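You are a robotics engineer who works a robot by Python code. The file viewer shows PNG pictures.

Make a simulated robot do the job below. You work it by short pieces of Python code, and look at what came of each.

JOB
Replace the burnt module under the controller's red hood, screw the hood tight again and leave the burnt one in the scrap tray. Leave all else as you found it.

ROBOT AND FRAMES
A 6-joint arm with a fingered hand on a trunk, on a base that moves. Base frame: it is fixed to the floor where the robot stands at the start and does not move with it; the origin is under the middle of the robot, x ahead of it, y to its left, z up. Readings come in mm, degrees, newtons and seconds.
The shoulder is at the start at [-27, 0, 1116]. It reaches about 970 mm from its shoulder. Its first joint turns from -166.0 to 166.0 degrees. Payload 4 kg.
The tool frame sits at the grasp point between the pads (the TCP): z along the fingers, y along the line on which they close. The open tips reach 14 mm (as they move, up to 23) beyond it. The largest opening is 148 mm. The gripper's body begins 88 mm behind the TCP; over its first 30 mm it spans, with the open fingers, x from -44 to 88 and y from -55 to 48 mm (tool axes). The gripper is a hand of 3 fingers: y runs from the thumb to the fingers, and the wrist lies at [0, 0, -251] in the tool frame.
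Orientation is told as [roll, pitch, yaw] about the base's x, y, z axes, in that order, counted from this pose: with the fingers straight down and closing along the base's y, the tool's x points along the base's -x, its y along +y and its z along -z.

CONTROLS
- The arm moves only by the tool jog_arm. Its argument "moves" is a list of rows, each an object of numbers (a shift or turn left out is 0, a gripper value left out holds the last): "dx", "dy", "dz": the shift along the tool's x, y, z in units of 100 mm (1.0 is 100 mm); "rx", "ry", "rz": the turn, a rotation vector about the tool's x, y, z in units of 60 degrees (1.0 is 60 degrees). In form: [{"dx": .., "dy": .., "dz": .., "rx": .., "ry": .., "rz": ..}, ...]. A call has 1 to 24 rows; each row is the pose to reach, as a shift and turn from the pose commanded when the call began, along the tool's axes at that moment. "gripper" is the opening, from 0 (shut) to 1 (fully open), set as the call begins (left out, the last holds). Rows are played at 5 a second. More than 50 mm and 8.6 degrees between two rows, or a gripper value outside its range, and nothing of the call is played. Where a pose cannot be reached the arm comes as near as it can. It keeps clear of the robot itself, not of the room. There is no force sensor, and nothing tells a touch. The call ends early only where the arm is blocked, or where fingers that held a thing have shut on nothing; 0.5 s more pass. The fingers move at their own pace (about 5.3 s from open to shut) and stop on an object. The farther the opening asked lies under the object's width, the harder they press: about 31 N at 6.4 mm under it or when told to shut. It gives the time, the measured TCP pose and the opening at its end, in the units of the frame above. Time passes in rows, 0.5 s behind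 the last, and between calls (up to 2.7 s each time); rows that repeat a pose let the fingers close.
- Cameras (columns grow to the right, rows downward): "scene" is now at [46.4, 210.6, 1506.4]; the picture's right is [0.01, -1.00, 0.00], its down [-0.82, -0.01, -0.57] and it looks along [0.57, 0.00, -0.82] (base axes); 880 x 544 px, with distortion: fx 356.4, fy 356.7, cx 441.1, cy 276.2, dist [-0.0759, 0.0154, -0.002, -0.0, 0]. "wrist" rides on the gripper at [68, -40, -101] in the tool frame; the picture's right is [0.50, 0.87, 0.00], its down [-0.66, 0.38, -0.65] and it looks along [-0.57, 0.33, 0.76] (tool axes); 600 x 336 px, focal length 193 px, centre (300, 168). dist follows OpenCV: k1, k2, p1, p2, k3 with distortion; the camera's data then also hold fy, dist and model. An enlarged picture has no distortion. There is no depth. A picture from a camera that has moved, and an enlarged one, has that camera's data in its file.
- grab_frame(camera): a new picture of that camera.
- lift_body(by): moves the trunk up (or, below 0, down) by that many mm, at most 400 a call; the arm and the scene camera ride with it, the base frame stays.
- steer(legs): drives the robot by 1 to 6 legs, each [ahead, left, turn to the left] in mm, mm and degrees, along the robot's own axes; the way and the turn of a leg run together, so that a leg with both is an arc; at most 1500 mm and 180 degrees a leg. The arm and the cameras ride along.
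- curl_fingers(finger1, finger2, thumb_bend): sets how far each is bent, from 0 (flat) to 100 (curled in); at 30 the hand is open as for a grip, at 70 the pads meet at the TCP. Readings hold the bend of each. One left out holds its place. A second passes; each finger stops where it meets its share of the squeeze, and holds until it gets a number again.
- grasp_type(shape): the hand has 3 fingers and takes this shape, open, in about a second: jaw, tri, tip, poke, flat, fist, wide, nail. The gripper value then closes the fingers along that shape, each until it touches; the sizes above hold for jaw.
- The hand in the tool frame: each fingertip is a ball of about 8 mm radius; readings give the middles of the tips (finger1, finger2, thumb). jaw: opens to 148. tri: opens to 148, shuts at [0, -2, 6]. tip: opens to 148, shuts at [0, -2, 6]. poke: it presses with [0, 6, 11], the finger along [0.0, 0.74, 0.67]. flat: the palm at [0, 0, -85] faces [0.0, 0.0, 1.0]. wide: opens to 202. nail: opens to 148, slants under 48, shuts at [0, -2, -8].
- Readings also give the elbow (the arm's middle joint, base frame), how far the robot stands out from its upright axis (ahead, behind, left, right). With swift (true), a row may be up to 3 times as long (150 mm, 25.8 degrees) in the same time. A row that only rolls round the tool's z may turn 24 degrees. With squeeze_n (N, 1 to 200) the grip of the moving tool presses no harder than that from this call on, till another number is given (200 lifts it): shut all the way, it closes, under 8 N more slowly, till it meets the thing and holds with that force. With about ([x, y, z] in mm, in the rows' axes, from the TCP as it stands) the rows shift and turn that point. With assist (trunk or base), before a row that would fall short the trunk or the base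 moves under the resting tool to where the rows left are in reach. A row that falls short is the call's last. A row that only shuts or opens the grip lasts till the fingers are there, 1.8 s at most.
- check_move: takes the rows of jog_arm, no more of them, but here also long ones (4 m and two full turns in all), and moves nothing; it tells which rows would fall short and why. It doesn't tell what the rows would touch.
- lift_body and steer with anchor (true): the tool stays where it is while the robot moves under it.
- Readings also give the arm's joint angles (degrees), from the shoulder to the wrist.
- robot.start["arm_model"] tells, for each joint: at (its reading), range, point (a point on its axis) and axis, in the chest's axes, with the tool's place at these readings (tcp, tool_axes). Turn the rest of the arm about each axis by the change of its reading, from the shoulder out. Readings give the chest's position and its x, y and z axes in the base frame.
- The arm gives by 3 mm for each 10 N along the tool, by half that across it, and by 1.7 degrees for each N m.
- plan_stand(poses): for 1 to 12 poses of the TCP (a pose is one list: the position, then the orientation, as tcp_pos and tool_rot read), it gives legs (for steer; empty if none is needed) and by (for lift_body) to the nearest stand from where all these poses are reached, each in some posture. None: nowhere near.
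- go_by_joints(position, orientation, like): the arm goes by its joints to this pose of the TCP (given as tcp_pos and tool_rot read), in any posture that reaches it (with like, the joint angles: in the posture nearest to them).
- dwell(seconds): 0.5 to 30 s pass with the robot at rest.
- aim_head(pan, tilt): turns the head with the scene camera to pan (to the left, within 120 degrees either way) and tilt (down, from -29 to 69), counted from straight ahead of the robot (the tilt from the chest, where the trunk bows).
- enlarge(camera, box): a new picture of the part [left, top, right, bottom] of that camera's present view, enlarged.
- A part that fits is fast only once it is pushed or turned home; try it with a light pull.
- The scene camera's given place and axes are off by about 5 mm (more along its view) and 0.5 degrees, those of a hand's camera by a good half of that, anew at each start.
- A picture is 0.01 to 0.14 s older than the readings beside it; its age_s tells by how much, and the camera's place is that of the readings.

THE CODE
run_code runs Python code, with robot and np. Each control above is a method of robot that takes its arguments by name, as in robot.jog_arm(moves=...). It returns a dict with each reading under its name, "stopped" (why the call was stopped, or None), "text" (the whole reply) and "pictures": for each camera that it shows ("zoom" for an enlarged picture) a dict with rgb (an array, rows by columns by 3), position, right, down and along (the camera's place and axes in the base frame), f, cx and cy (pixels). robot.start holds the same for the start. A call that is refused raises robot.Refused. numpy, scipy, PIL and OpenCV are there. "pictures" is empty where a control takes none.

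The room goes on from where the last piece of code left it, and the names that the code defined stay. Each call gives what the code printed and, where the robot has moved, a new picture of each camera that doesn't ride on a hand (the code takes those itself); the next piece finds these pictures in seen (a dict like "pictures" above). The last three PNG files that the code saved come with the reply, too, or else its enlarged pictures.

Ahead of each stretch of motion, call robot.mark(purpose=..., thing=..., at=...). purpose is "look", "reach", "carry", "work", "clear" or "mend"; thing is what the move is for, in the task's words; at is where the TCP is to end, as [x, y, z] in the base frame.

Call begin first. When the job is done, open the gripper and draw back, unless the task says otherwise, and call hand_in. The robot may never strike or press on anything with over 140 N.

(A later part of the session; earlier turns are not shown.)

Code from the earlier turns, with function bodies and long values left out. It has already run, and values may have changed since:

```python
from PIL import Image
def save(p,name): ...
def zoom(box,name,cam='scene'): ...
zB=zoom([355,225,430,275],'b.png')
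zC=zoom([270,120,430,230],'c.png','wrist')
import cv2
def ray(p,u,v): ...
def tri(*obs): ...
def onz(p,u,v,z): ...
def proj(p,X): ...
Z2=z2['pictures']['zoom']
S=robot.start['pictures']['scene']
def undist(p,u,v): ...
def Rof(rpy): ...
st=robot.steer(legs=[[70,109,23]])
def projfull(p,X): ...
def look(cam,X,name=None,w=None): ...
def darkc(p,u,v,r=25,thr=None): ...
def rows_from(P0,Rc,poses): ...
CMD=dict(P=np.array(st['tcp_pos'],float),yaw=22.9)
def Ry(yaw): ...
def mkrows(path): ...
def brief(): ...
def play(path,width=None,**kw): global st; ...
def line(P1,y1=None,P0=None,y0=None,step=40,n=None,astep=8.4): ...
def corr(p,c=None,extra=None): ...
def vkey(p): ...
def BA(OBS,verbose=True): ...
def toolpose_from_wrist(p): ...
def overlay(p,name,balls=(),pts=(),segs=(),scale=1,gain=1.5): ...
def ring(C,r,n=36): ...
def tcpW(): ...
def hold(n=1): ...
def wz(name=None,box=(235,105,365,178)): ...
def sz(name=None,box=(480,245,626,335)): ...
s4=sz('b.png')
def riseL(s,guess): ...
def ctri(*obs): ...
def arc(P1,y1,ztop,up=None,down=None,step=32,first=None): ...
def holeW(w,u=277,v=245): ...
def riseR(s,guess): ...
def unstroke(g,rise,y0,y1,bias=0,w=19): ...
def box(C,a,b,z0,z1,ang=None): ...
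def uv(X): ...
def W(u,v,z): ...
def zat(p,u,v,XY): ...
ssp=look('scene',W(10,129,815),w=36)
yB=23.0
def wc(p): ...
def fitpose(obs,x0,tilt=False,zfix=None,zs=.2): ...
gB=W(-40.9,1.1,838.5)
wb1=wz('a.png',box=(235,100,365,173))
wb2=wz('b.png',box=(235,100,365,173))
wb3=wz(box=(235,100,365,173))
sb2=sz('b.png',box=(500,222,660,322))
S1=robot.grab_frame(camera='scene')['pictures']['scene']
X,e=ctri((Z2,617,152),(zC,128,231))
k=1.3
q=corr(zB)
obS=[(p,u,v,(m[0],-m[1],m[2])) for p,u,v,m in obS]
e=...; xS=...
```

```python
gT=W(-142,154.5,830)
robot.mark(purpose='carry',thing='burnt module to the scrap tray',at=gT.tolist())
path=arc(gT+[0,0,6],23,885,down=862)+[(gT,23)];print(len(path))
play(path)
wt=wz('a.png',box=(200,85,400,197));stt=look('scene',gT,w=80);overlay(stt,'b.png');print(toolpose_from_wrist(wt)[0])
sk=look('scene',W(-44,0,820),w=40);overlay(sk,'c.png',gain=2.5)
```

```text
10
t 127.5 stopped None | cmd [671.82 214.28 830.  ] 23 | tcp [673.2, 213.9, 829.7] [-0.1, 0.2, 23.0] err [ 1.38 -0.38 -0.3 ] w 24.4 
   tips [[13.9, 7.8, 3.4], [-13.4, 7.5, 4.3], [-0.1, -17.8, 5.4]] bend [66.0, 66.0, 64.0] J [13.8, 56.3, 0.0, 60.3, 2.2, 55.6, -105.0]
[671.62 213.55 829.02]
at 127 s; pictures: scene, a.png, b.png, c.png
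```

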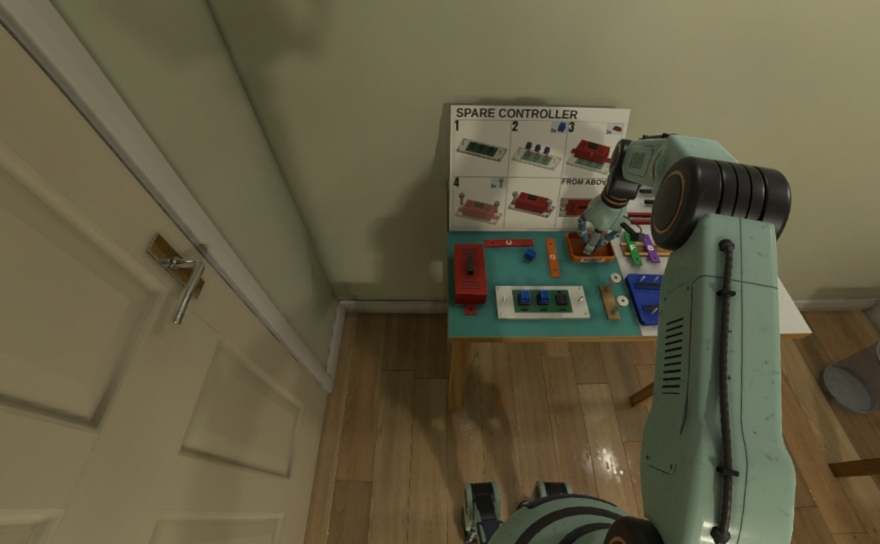

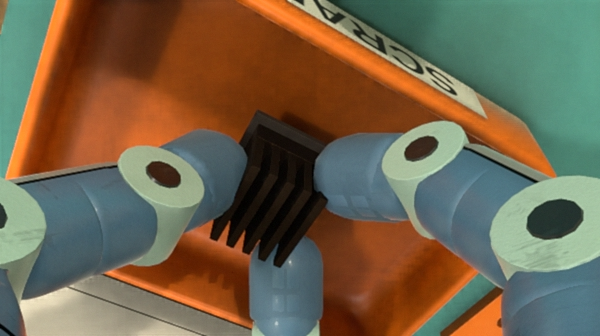

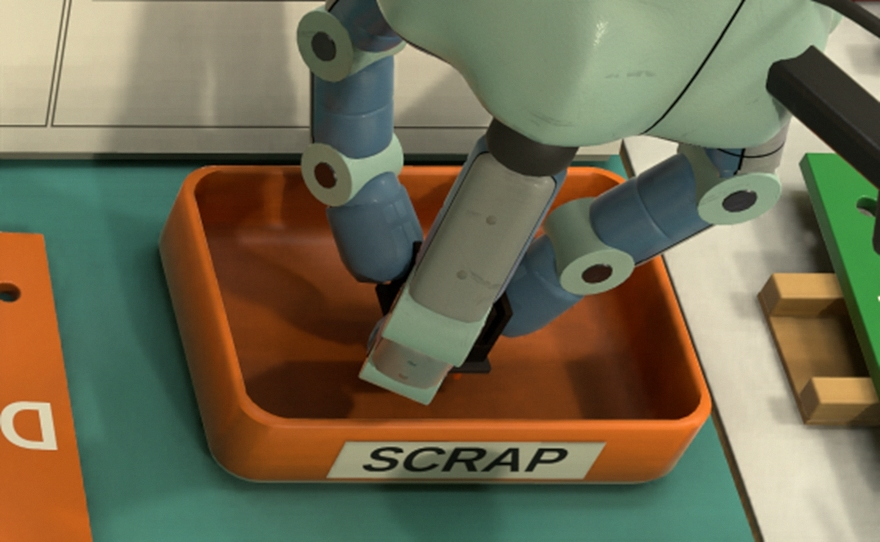

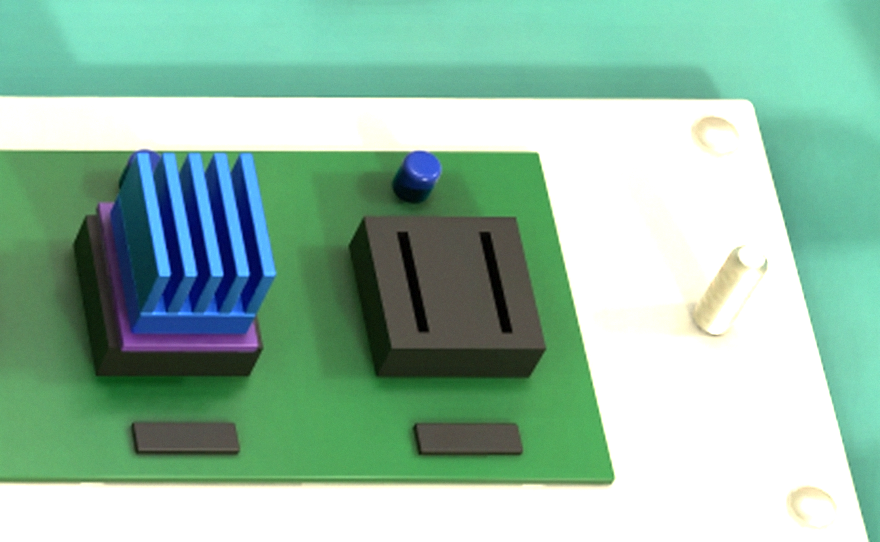

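```python
robot.mark(purpose='clear',thing='burnt module',at=gT.tolist())
play(hold(1),width=32)
yS=73.2
def ty(y): return np.array([-np.sin(np.radians(y)),np.cos(np.radians(y)),0])
gS=np.r_[xS[:2],825.7]+3.3*ty(yS)+[1.2,-0.2,0]
robot.mark(purpose='reach',thing='spare module',at=gS.tolist())
path=arc(gS+[0,0,26],yS,876,up=854);print(len(path))
play(path,width=35)
ws0=wz(box=(235,85,365,158));overlay(wc(ws0),'a.png',segs=box(xS+[1.2,-.2,0,0,0,0],18,22,809.2,827.2,xS[3]),scale=2,gain=1.6);print(toolpose_from_wrist(ws0)[0])
ss0=look('scene',W(-50,129,815),w=110);overlay(ss0,'b.png')
```

```text
t 128.2 stopped None | cmd [671.82 214.28 830.  ] 23 | tcp [673.3, 213.9, 829.4] [-0.2, 0.2, 23.0] err [ 1.48 -0.38 -0.6 ] w 30.3 
   tips [[17.2, 10.3, 4.4], [-16.7, 10.0, 4.3], [0.6, -20.7, 5.1]] bend [64.0, 64.0, 62.0] J [13.8, 56.4, 0.0, 60.3, 2.2, 55.6, -105.0]
8
t 130.3 stopped None | cmd [585.71 345.14 851.7 ] 73.2 | tcp [586.4, 346.6, 850.8] [-0.1, 0.2, 73.4] err [ 0.69  1.46 -0.9 ] w 34.6 
   tips [[22.1, 13.5, 6.0], [-22.0, 12.9, 6.5], [-0.4, -25.0, 5.1]] bend [61.0, 61.0, 60.0] J [0.0, 46.7, 0.0, 76.4, -0.4, 48.8, -140.3]
[586.23 345.92 850.63]
at 130 s; pictures: scene, a.png, b.png
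```

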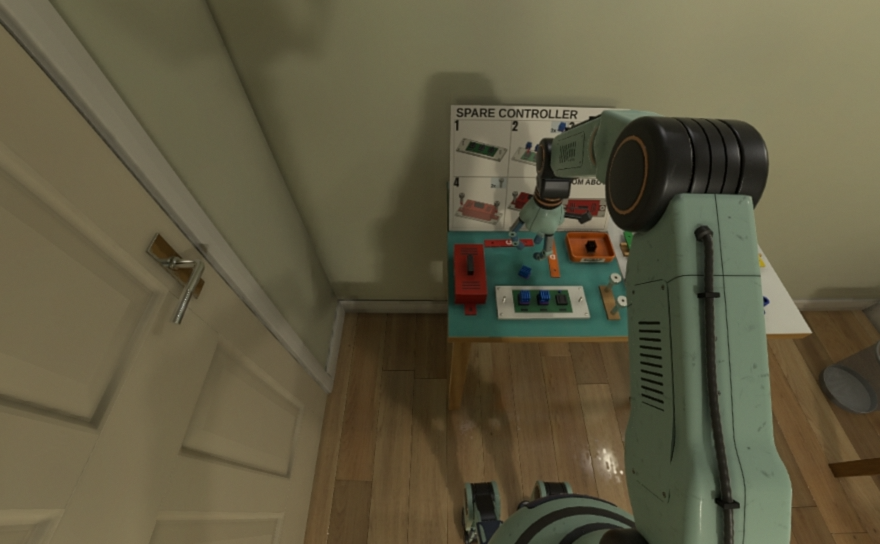

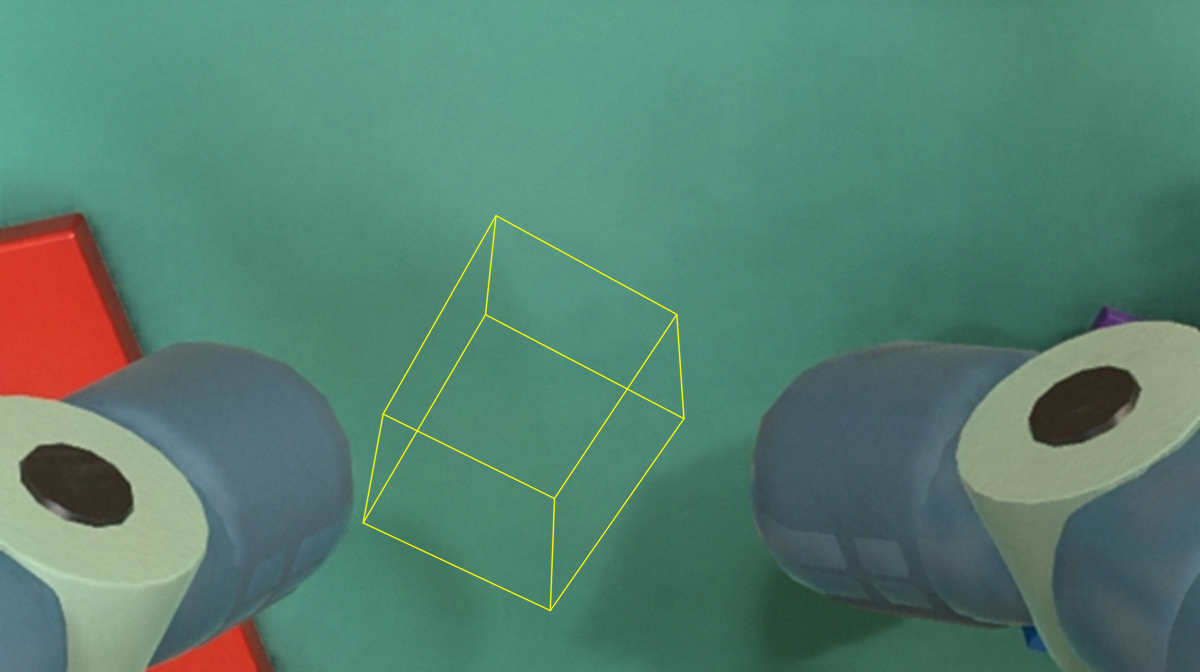

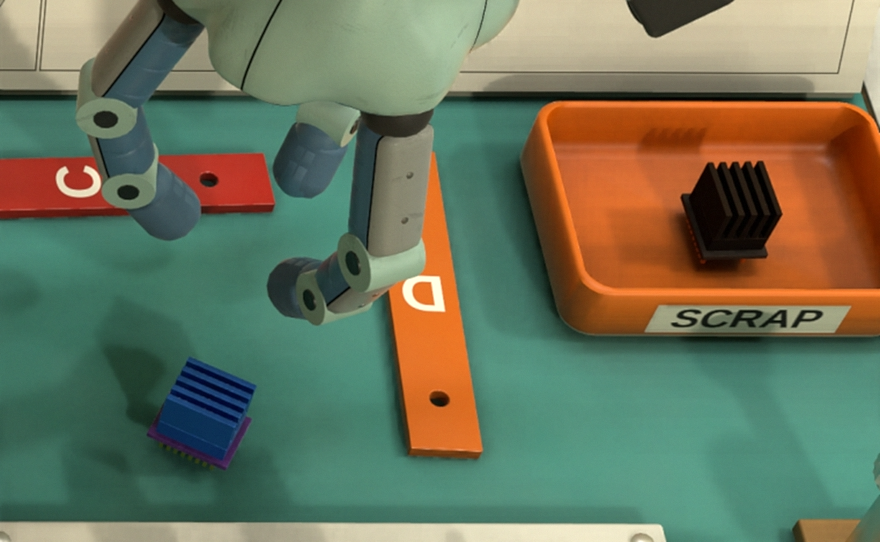

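```python
Xg=onz(corr(ss0),213,395,827.2);print(Xg,uv(Xg))
ssp2=look('scene',Xg-[0,0,10],w=36);overlay(ssp2,'a.png',scale=1.3,gain=2)
ws1=look('wrist',Xg-[0,0,10],w=160);overlay(ws1,'b.png',scale=1.5)
sall=sz('c.png',box=(430,215,650,350))
print(st['text'])
```

```text
[530.96 341.54 827.2 ] [ 30.35  74.93 827.2 ]
clock: 130.3
tcp_pos: [586.4, 346.6, 850.8]
tool_rot: [-0.1, 0.2, 73.4]
width: 34.6
shape: jaw
bend: [61.0, 61.0, 60.0]
fingertips: [[22.1, 13.5, 6.0], [-22.0, 12.9, 6.5], [-0.4, -25.0, 5.1]]
joint angles: [0.0, 46.7, 0.0, 76.4, -0.4, 48.8, -140.3]
elbow: [324.7, 235.0, 1300.4]
joints allow a turn about the tool's z of: [310.0, -30.0]
trunk travel left (down, up): [-266.0, 51.0]
robot x, y, heading: [42.7, 120.2, 22.9]
stands out: [644.0, 284.0, 334.0, 260.0]
chest position: [-5.0, 97.0, 1119.9]
chest axes: [[0.9118, 0.3857, -0.1408], [-0.3896, 0.921, 0.0001], [0.1297, 0.0548, 0.99]]
head pan, tilt: [0.5, 55.6]
at 130 s; pictures: a.png, b.png, c.png
```

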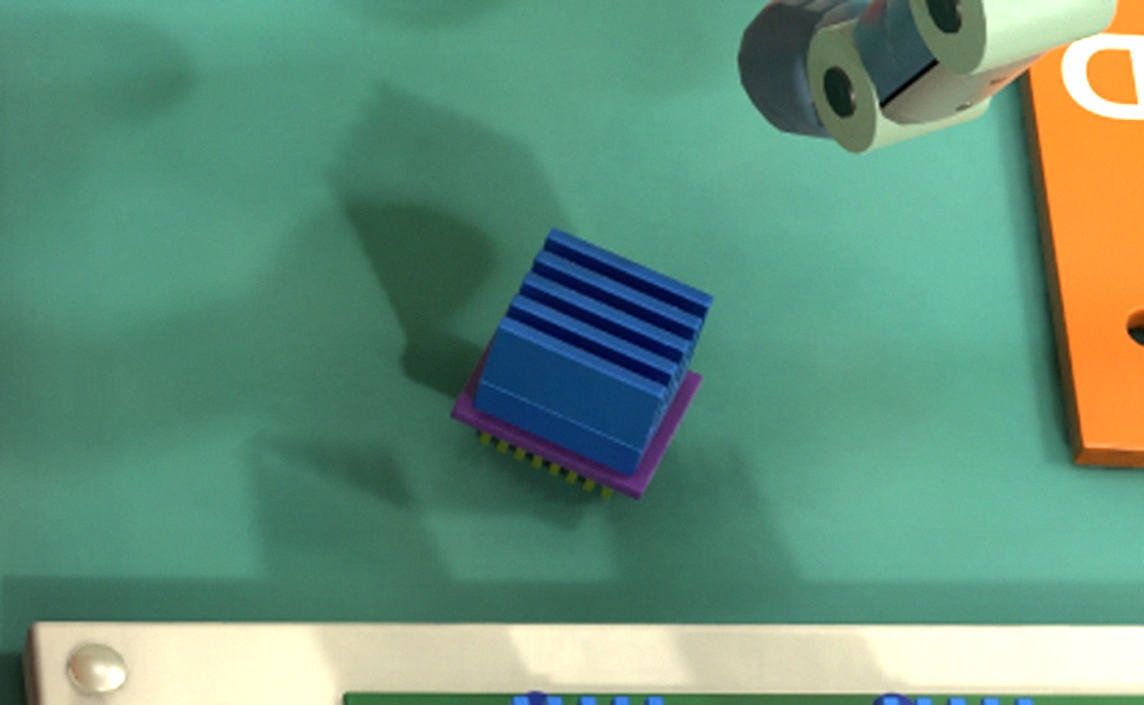

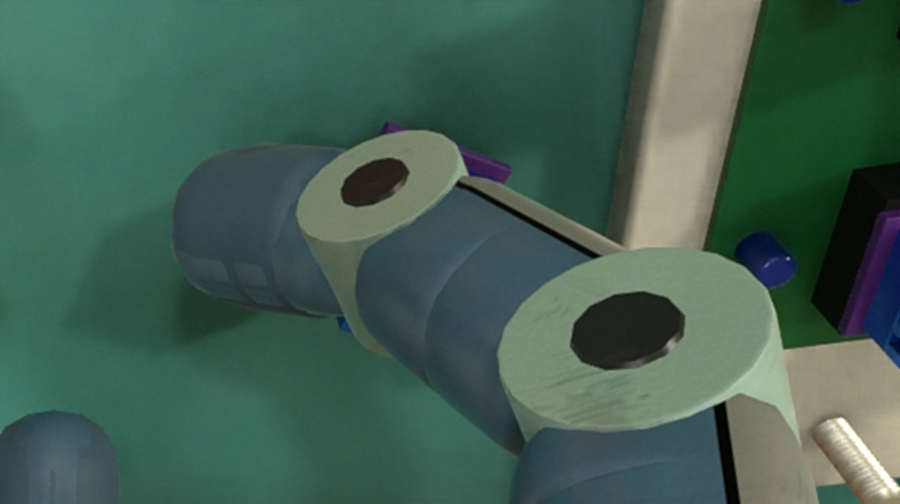

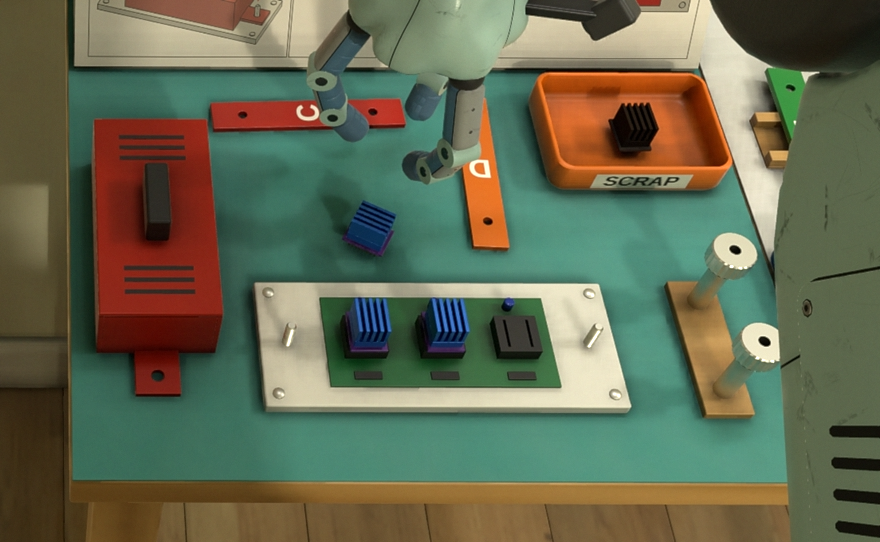

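```python
q=corr(ssp2);k=1.3
obS=[(q,501/k,324/k,(9,11,0)),(q,551/k,228/k,(-9,11,0)),(q,713/k,296/k,(-9,-11,0)),(q,664/k,396/k,(9,-11,0)),(q,475/k,407/k,(9,11,-18)),(q,634/k,475/k,(9,-11,-18))]
xS,e=fitpose(obS,[*Xg,80],zfix=827.3,zs=.05);print(xS,e)
yS=round(xS[3],1)
gS=np.r_[xS[:2],825.7]+3.3*ty(yS)+[0.8,-0.4,0]
robot.mark(purpose='reach',thing='spare module',at=gS.tolist())
P=CMD['P'];Q=gS+[0,0,26]
play([(P+(Q-P)*f+[0,0,h],CMD['yaw']+(yS-CMD['yaw'])*f) for f,h in((.3,4),(.7,4),(1,0))])
ws0=wz(box=(235,85,365,158));overlay(wc(ws0),'a.png',segs=box(xS+[.8,-.4,0,0,0,0],18,22,809.3,827.3,xS[3]),scale=2,gain=2);print(toolpose_from_wrist(ws0)[0])
ss0=look('scene',Xg,w=60);overlay(ss0,'b.png',segs=box(xS,18,22,809.3,827.3,xS[3]))
```

```text
[532.12 342.12 827.3   84.27   0.     0.  ] 1.31
t 131.4 stopped None | cmd [529.64 342.05 851.7 ] 84.3 | tcp [529.7, 343.5, 851.6] [0.0, 0.0, 84.1] err [ 0.06  1.45 -0.1 ] w 34.6 
   tips [[22.1, 13.5, 6.0], [-22.0, 12.9, 6.5], [-0.4, -25.0, 5.1]] bend [61.0, 61.0, 60.0] J [-1.9, 39.8, 0.0, 91.1, -0.6, 41.1, -148.9]
[528.67 342.71 852.33]
at 131 s; pictures: scene, a.png, b.png
```

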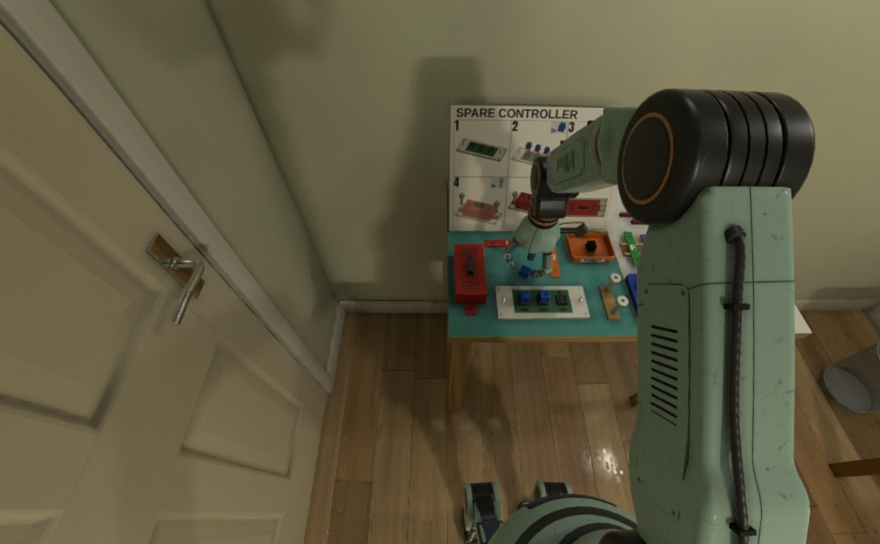

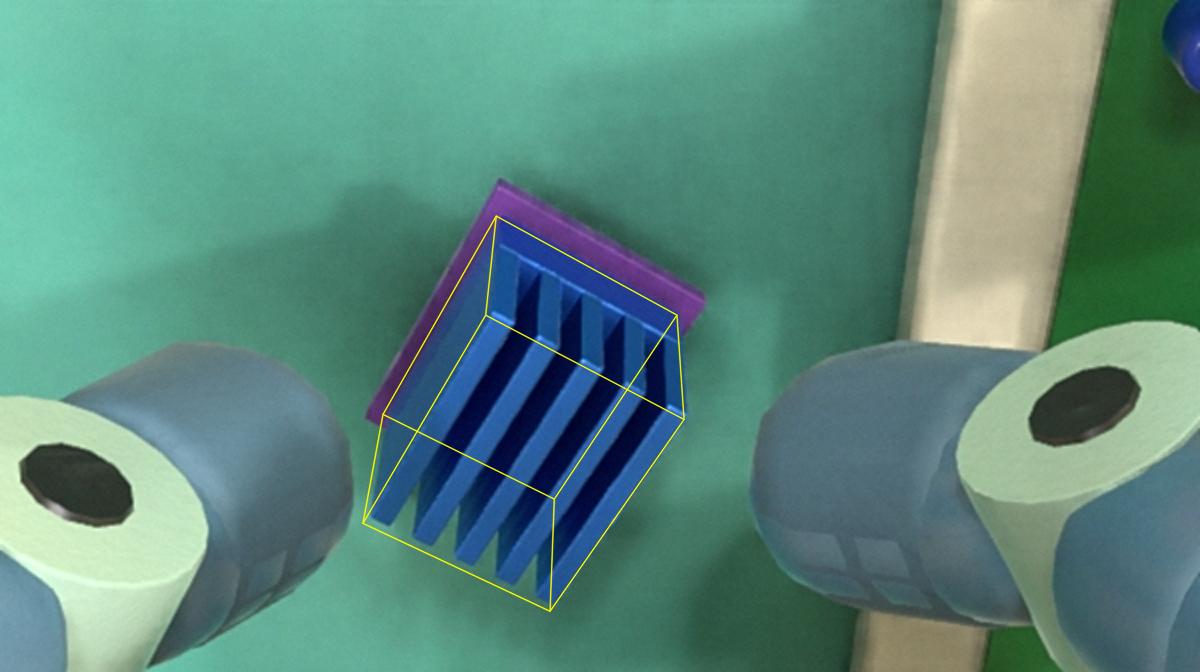

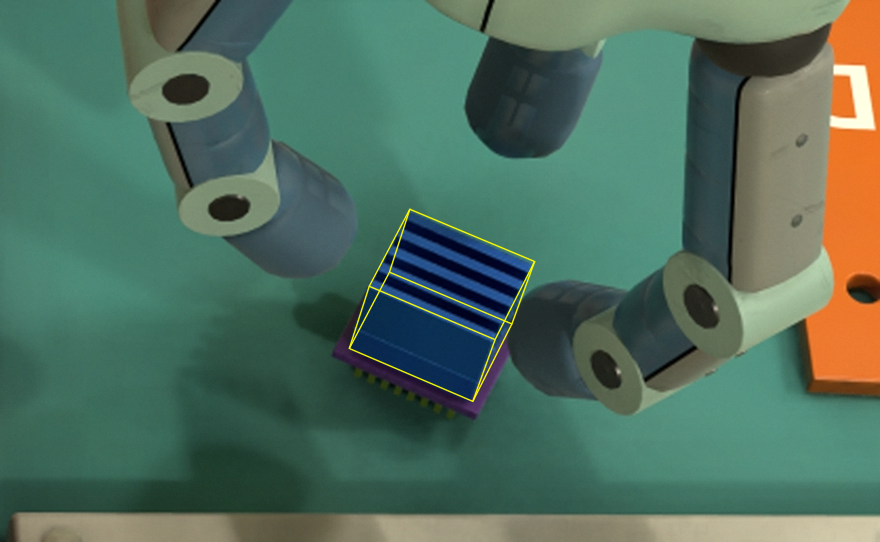

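```python
def rel(x,p):
    P,y=p['cmd'];d=x[:3]-P;return np.array([d@ty(y),d@ty(y-90),d[2],x[3]-y])
q=corr(wc(ws0))
ob=[(q,371/2,518/2,(-9,11,0)),(q,551/2,602/2,(9,11,0)),(q,685/2,412/2,(9,-11,0)),(q,493/2,311/2,(-9,-11,0)),(q,501/2,213/2,(-9,-11,-18))]
for zf in (None,827.3):
    x,e=fitpose(ob,xS[:4],zfix=zf);print(x,e,rel(x,ws0))
gS=gS+0.1*ty(yS)-0.9*ty(yS-90)-[0,0,.3]
play(line(gS,n=2),width=34)
ws2=wz(box=(235,100,365,173));overlay(wc(ws2),'a.png',scale=1.5,gain=2.2);print(toolpose_from_wrist(ws2)[0])
def blend(a,b,name,scale=2):
    def ed(p):
        g=cv2.resize(p['rgb'].astype('uint8'),None,fx=scale,fy=scale,interpolation=cv2.INTER_CUBIC).astype(np.float32)
        g=cv2.GaussianBlur(np.log(g+12),(0,0),1.5);m=np.sqrt((cv2.Sobel(g,5,1,0)**2+cv2.Sobel(g,5,0,1)**2).sum(2));return np.clip(m*220,0,255)
    A,B=ed(a),ed(b);Image.fromarray(np.dstack([A,B,B]).astype('uint8')).save(name)
blend(wb1,ws2,'b.png')
```

```text
[532.28 342.55 824.55  84.18   0.    -0.  ] 0.65 [ -2.58   0.76 -27.15  -0.12]
[532.75 341.21 827.08  84.21  -0.    -0.  ] 1.24 [ -3.18  -0.53 -24.62  -0.09]
t 132.3 stopped None | cmd [529.45 341.16 825.4 ] 84.3 | tcp [528.8, 342.8, 826.5] [0.0, 0.0, 84.1] err [-0.65  1.64  1.1 ] w 34.6 
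   tips [[22.1, 13.5, 6.0], [-22.0, 12.9, 6.5], [-0.4, -25.0, 5.1]] bend [61.0, 61.0, 60.0] J [-1.8, 42.6, 0.0, 90.9, -0.6, 38.5, -148.9]
[525.78 342.06 825.65]
at 132 s; pictures: scene, a.png, b.png
```

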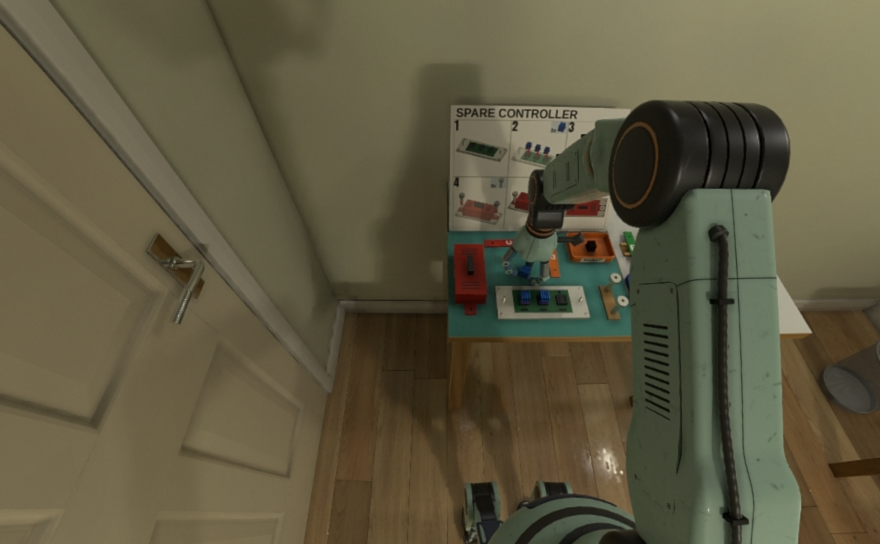

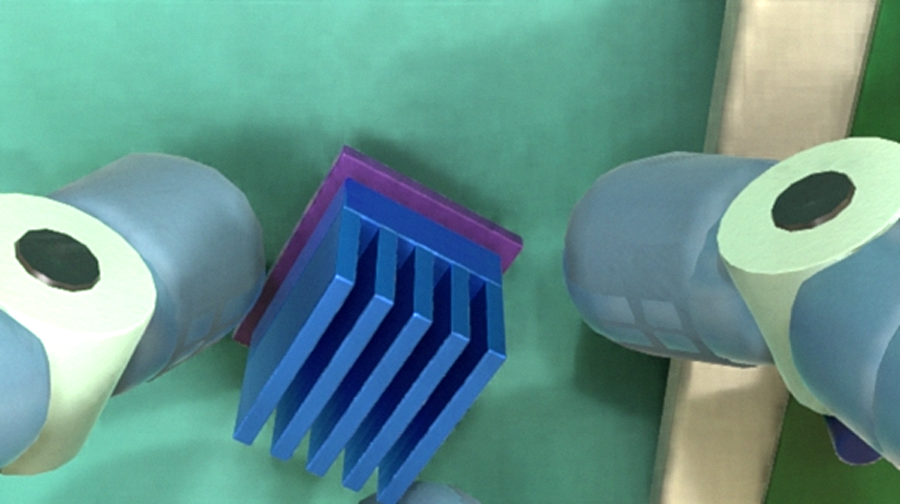

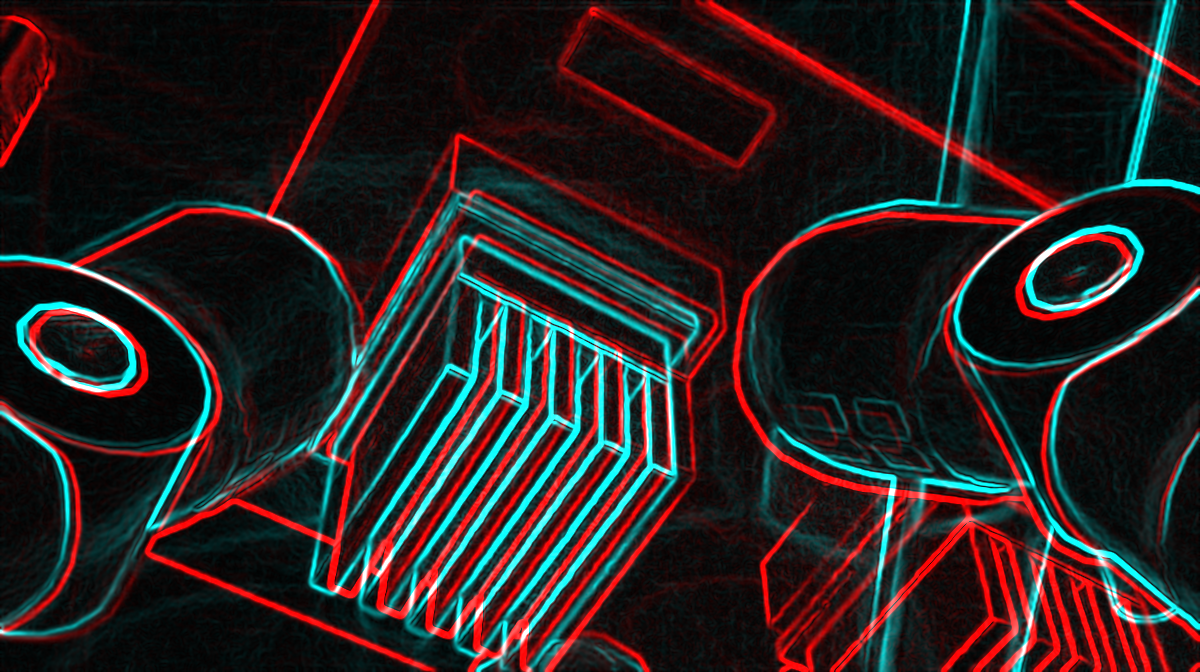

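```python
gS=gS+1.0*np.array([np.cos(np.radians(24)),np.sin(np.radians(24)),0])
play([(gS,yS)],width=29)
play(hold(1),width=19.5)
ws3=wz(box=(235,100,365,173));overlay(wc(ws3),'a.png',scale=1.5,gain=2.2);print(toolpose_from_wrist(ws3)[0])
blend(wb3,ws3,'b.png')
ss1=look('scene',Xg,w=50);overlay(ss1,'c.png',segs=box(xS,18,22,809.3,827.3,xS[3]),gain=2)
```

```text
t 133.0 stopped None | cmd [530.36 341.57 825.4 ] 84.3 | tcp [528.2, 341.1, 824.7] [0.0, 0.0, 84.1] err [-2.16 -0.47 -0.7 ] w 31.0 
   tips [[15.6, 9.1, 4.3], [-16.3, 9.2, 3.4], [0.3, -20.0, 4.4]] bend [65.0, 64.0, 62.0] J [-1.8, 42.7, 0.0, 90.8, -0.6, 38.5, -148.9]
t 133.7 stopped None | cmd [530.36 341.57 825.4 ] 84.3 | tcp [528.2, 341.1, 824.7] [0.0, 0.0, 84.1] err [-2.16 -0.47 -0.7 ] w 25.4 
   tips [[7.2, 4.1, 1.6], [-9.9, 9.7, 2.6], [-0.5, -17.5, 3.9]] bend [72.0, 69.0, 63.0] J [-1.8, 42.7, 0.0, 90.8, -0.6, 38.5, -148.9]
[527.96 340.9  825.35]
at 134 s; pictures: scene, a.png, b.png, c.png
```

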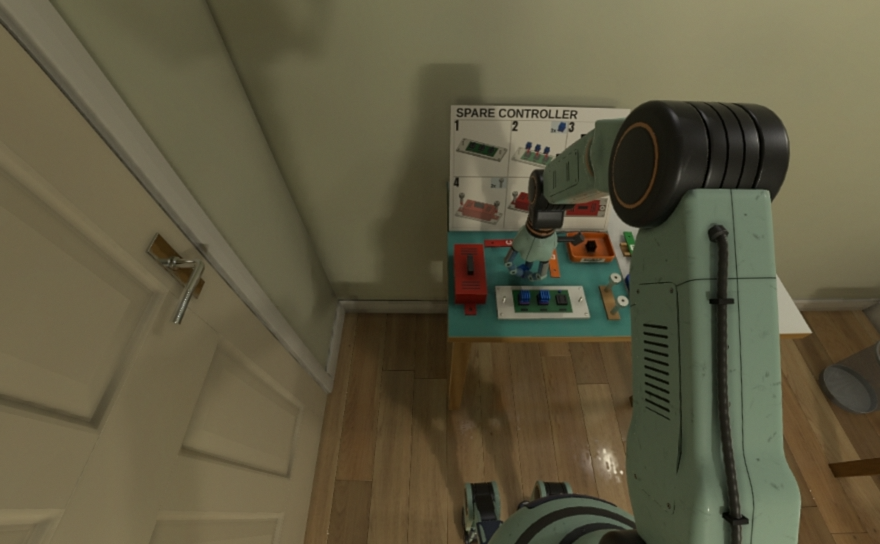

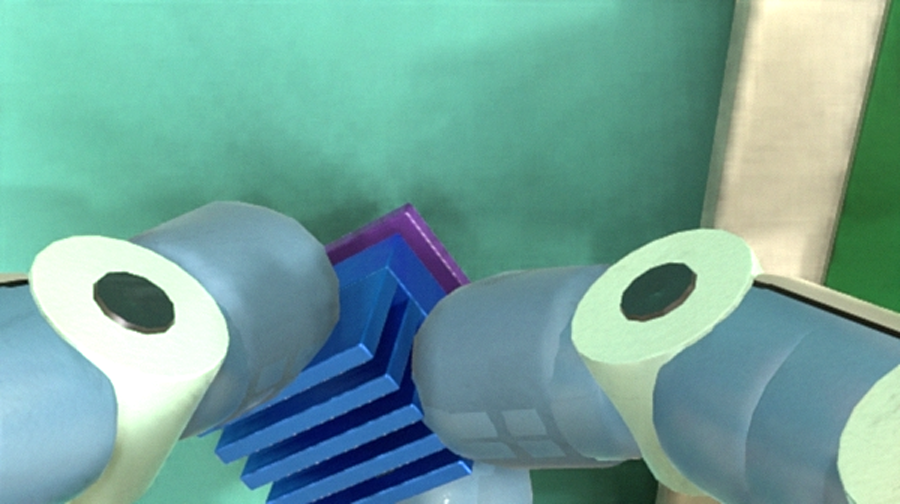

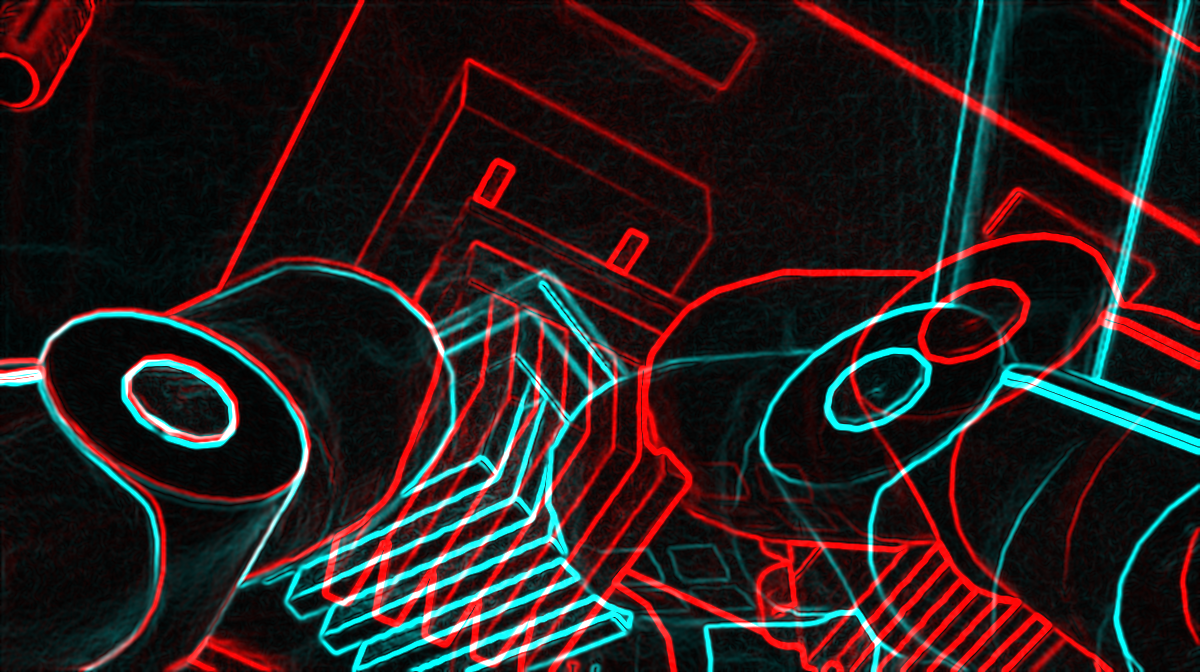

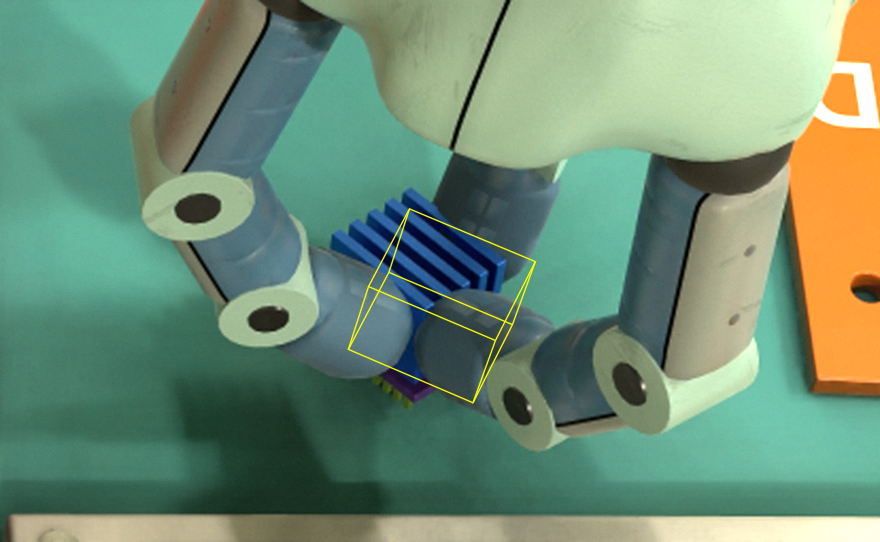

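```python
ws4=wz(box=(240,122,350,184));overlay(wc(ws4),'a.png',scale=2.2,gain=2.2)
ss2=look('scene',Xg-[0,0,8],w=30);overlay(ss2,'b.png',scale=1.5,gain=2.2)
```

```text
at 134 s; pictures: a.png, b.png
```

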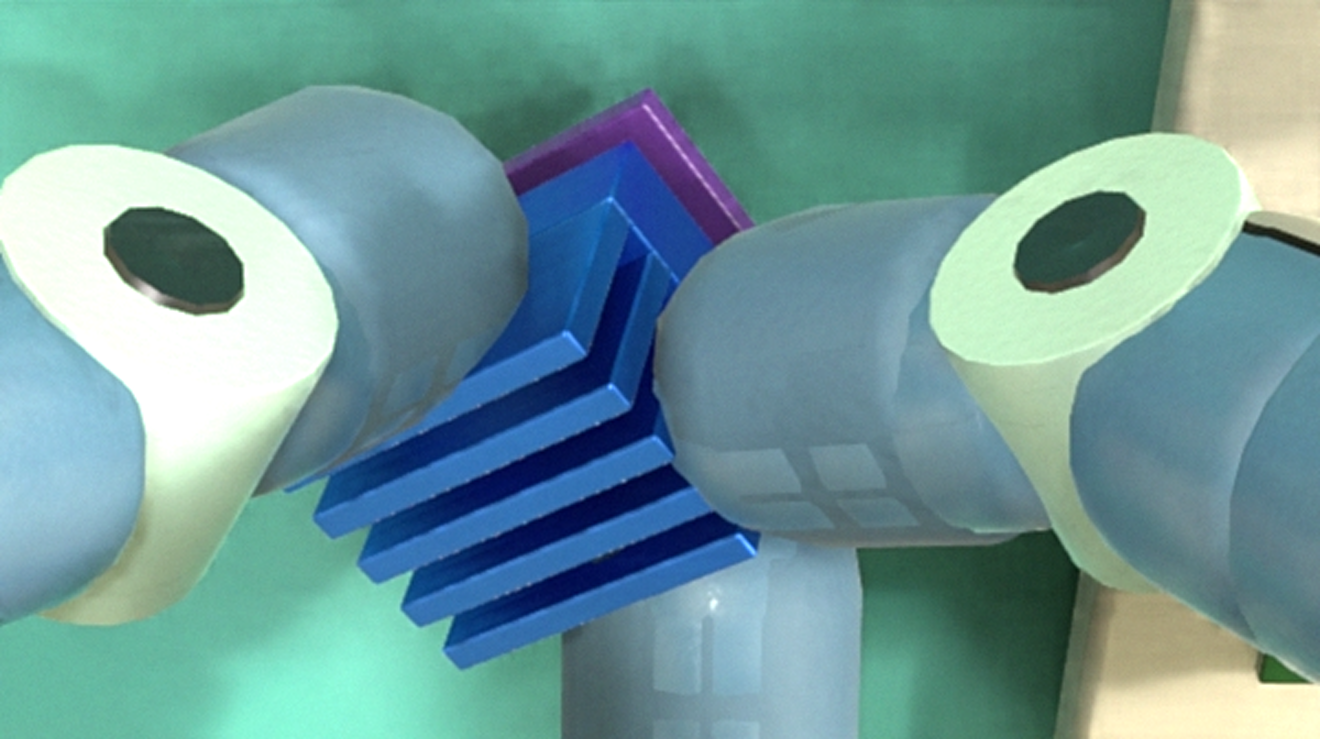

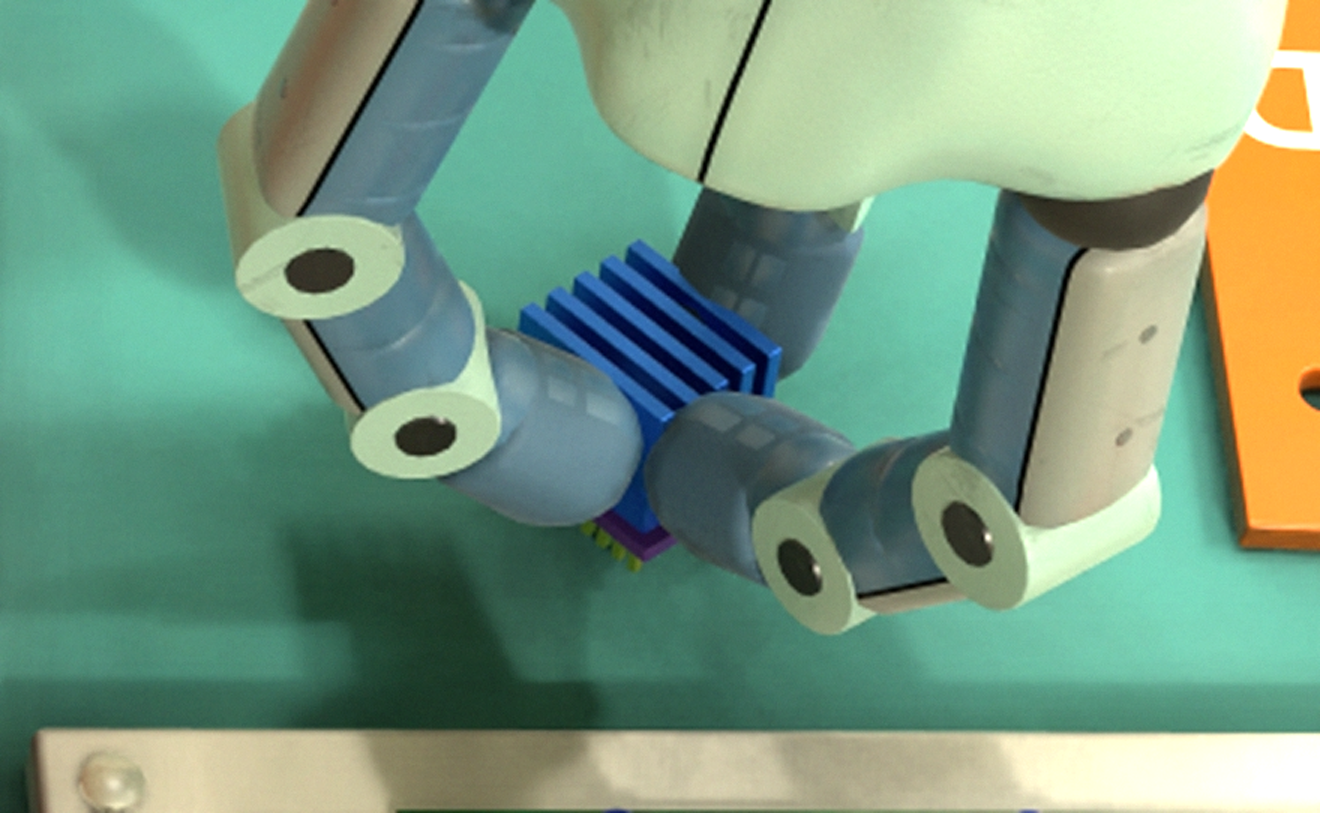

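```python
FU=[-9+4.05*i+d for i in range(5) for d in(0,1.8)]
q=corr(wc(ws4));k=2.2
near={0:(568,331),1:(587,355),2:(613,383),3:(632,407),4:(656,435),5:(675,457),8:(738,532),9:(756,553)}
far={2:(313,517),3:(331,539),4:(358,562),5:(376,583),6:(402,606),7:(420,626),8:(443,649),9:(462,669)}
ob=[(q,a/k,b/k,(FU[i],-11,0)) for i,(a,b) in near.items()]+[(q,a/k,b/k,(FU[i],11,0)) for i,(a,b) in far.items()]+[(q,631/k,141/k,(-9,-11,-18)),(q,611/k,198/k,(-9,-11,-12))]
x,e=fitpose(ob,[*xS[:3],60],tilt=True);print(x,e,rel(x,ws4))
q=corr(ss2);k=1.5
ob2=[(q,639/k,239/k,(-9,11,0)),(q,781/k,349/k,(-9,-11,0)),(q,521/k,311/k,(9,11,0)),(q,664/k,423/k,(9,-11,0)),(q,646/k,532/k,(9,-11,-18))]
print(fitpose(ob2,[*xS[:3],60],tilt=True,zfix=x[2]))
```

```text
[535.66 349.64 826.47  58.85  -6.24   6.89] 0.34 [ -4.47   8.55   1.07 -25.45]
(array([535.85, 348.62, 826.43,  59.29,  -6.64,   6.6 ]), 0.98)
at 134 s; pictures: none, as the robot has not moved
```

```python
robot.mark(purpose='mend',thing='spare module',at=gS.tolist())
play(hold(1),width=44)
ws5=wz(box=(235,108,365,181));overlay(wc(ws5),'a.png',scale=2,gain=2.2);print(toolpose_from_wrist(ws5)[0])
ss3=look('scene',Xg-[0,0,8],w=36);overlay(ss3,'b.png',scale=1.3,gain=2.2)
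```

```text
t 135.1 stopped None | cmd [530.36 341.57 825.4 ] 84.3 | tcp [528.2, 341.1, 824.7] [0.0, 0.0, 84.1] err [-2.16 -0.47 -0.7 ] w 44.5 
   tips [[25.0, 15.2, 5.4], [-25.6, 15.5, 6.7], [0.5, -29.4, 6.4]] bend [59.0, 58.0, 58.0] J [-1.8, 42.7, 0.0, 90.8, -0.6, 38.5, -148.9]
[527.96 340.9  825.35]
at 135 s; pictures: scene, a.png, b.png
```

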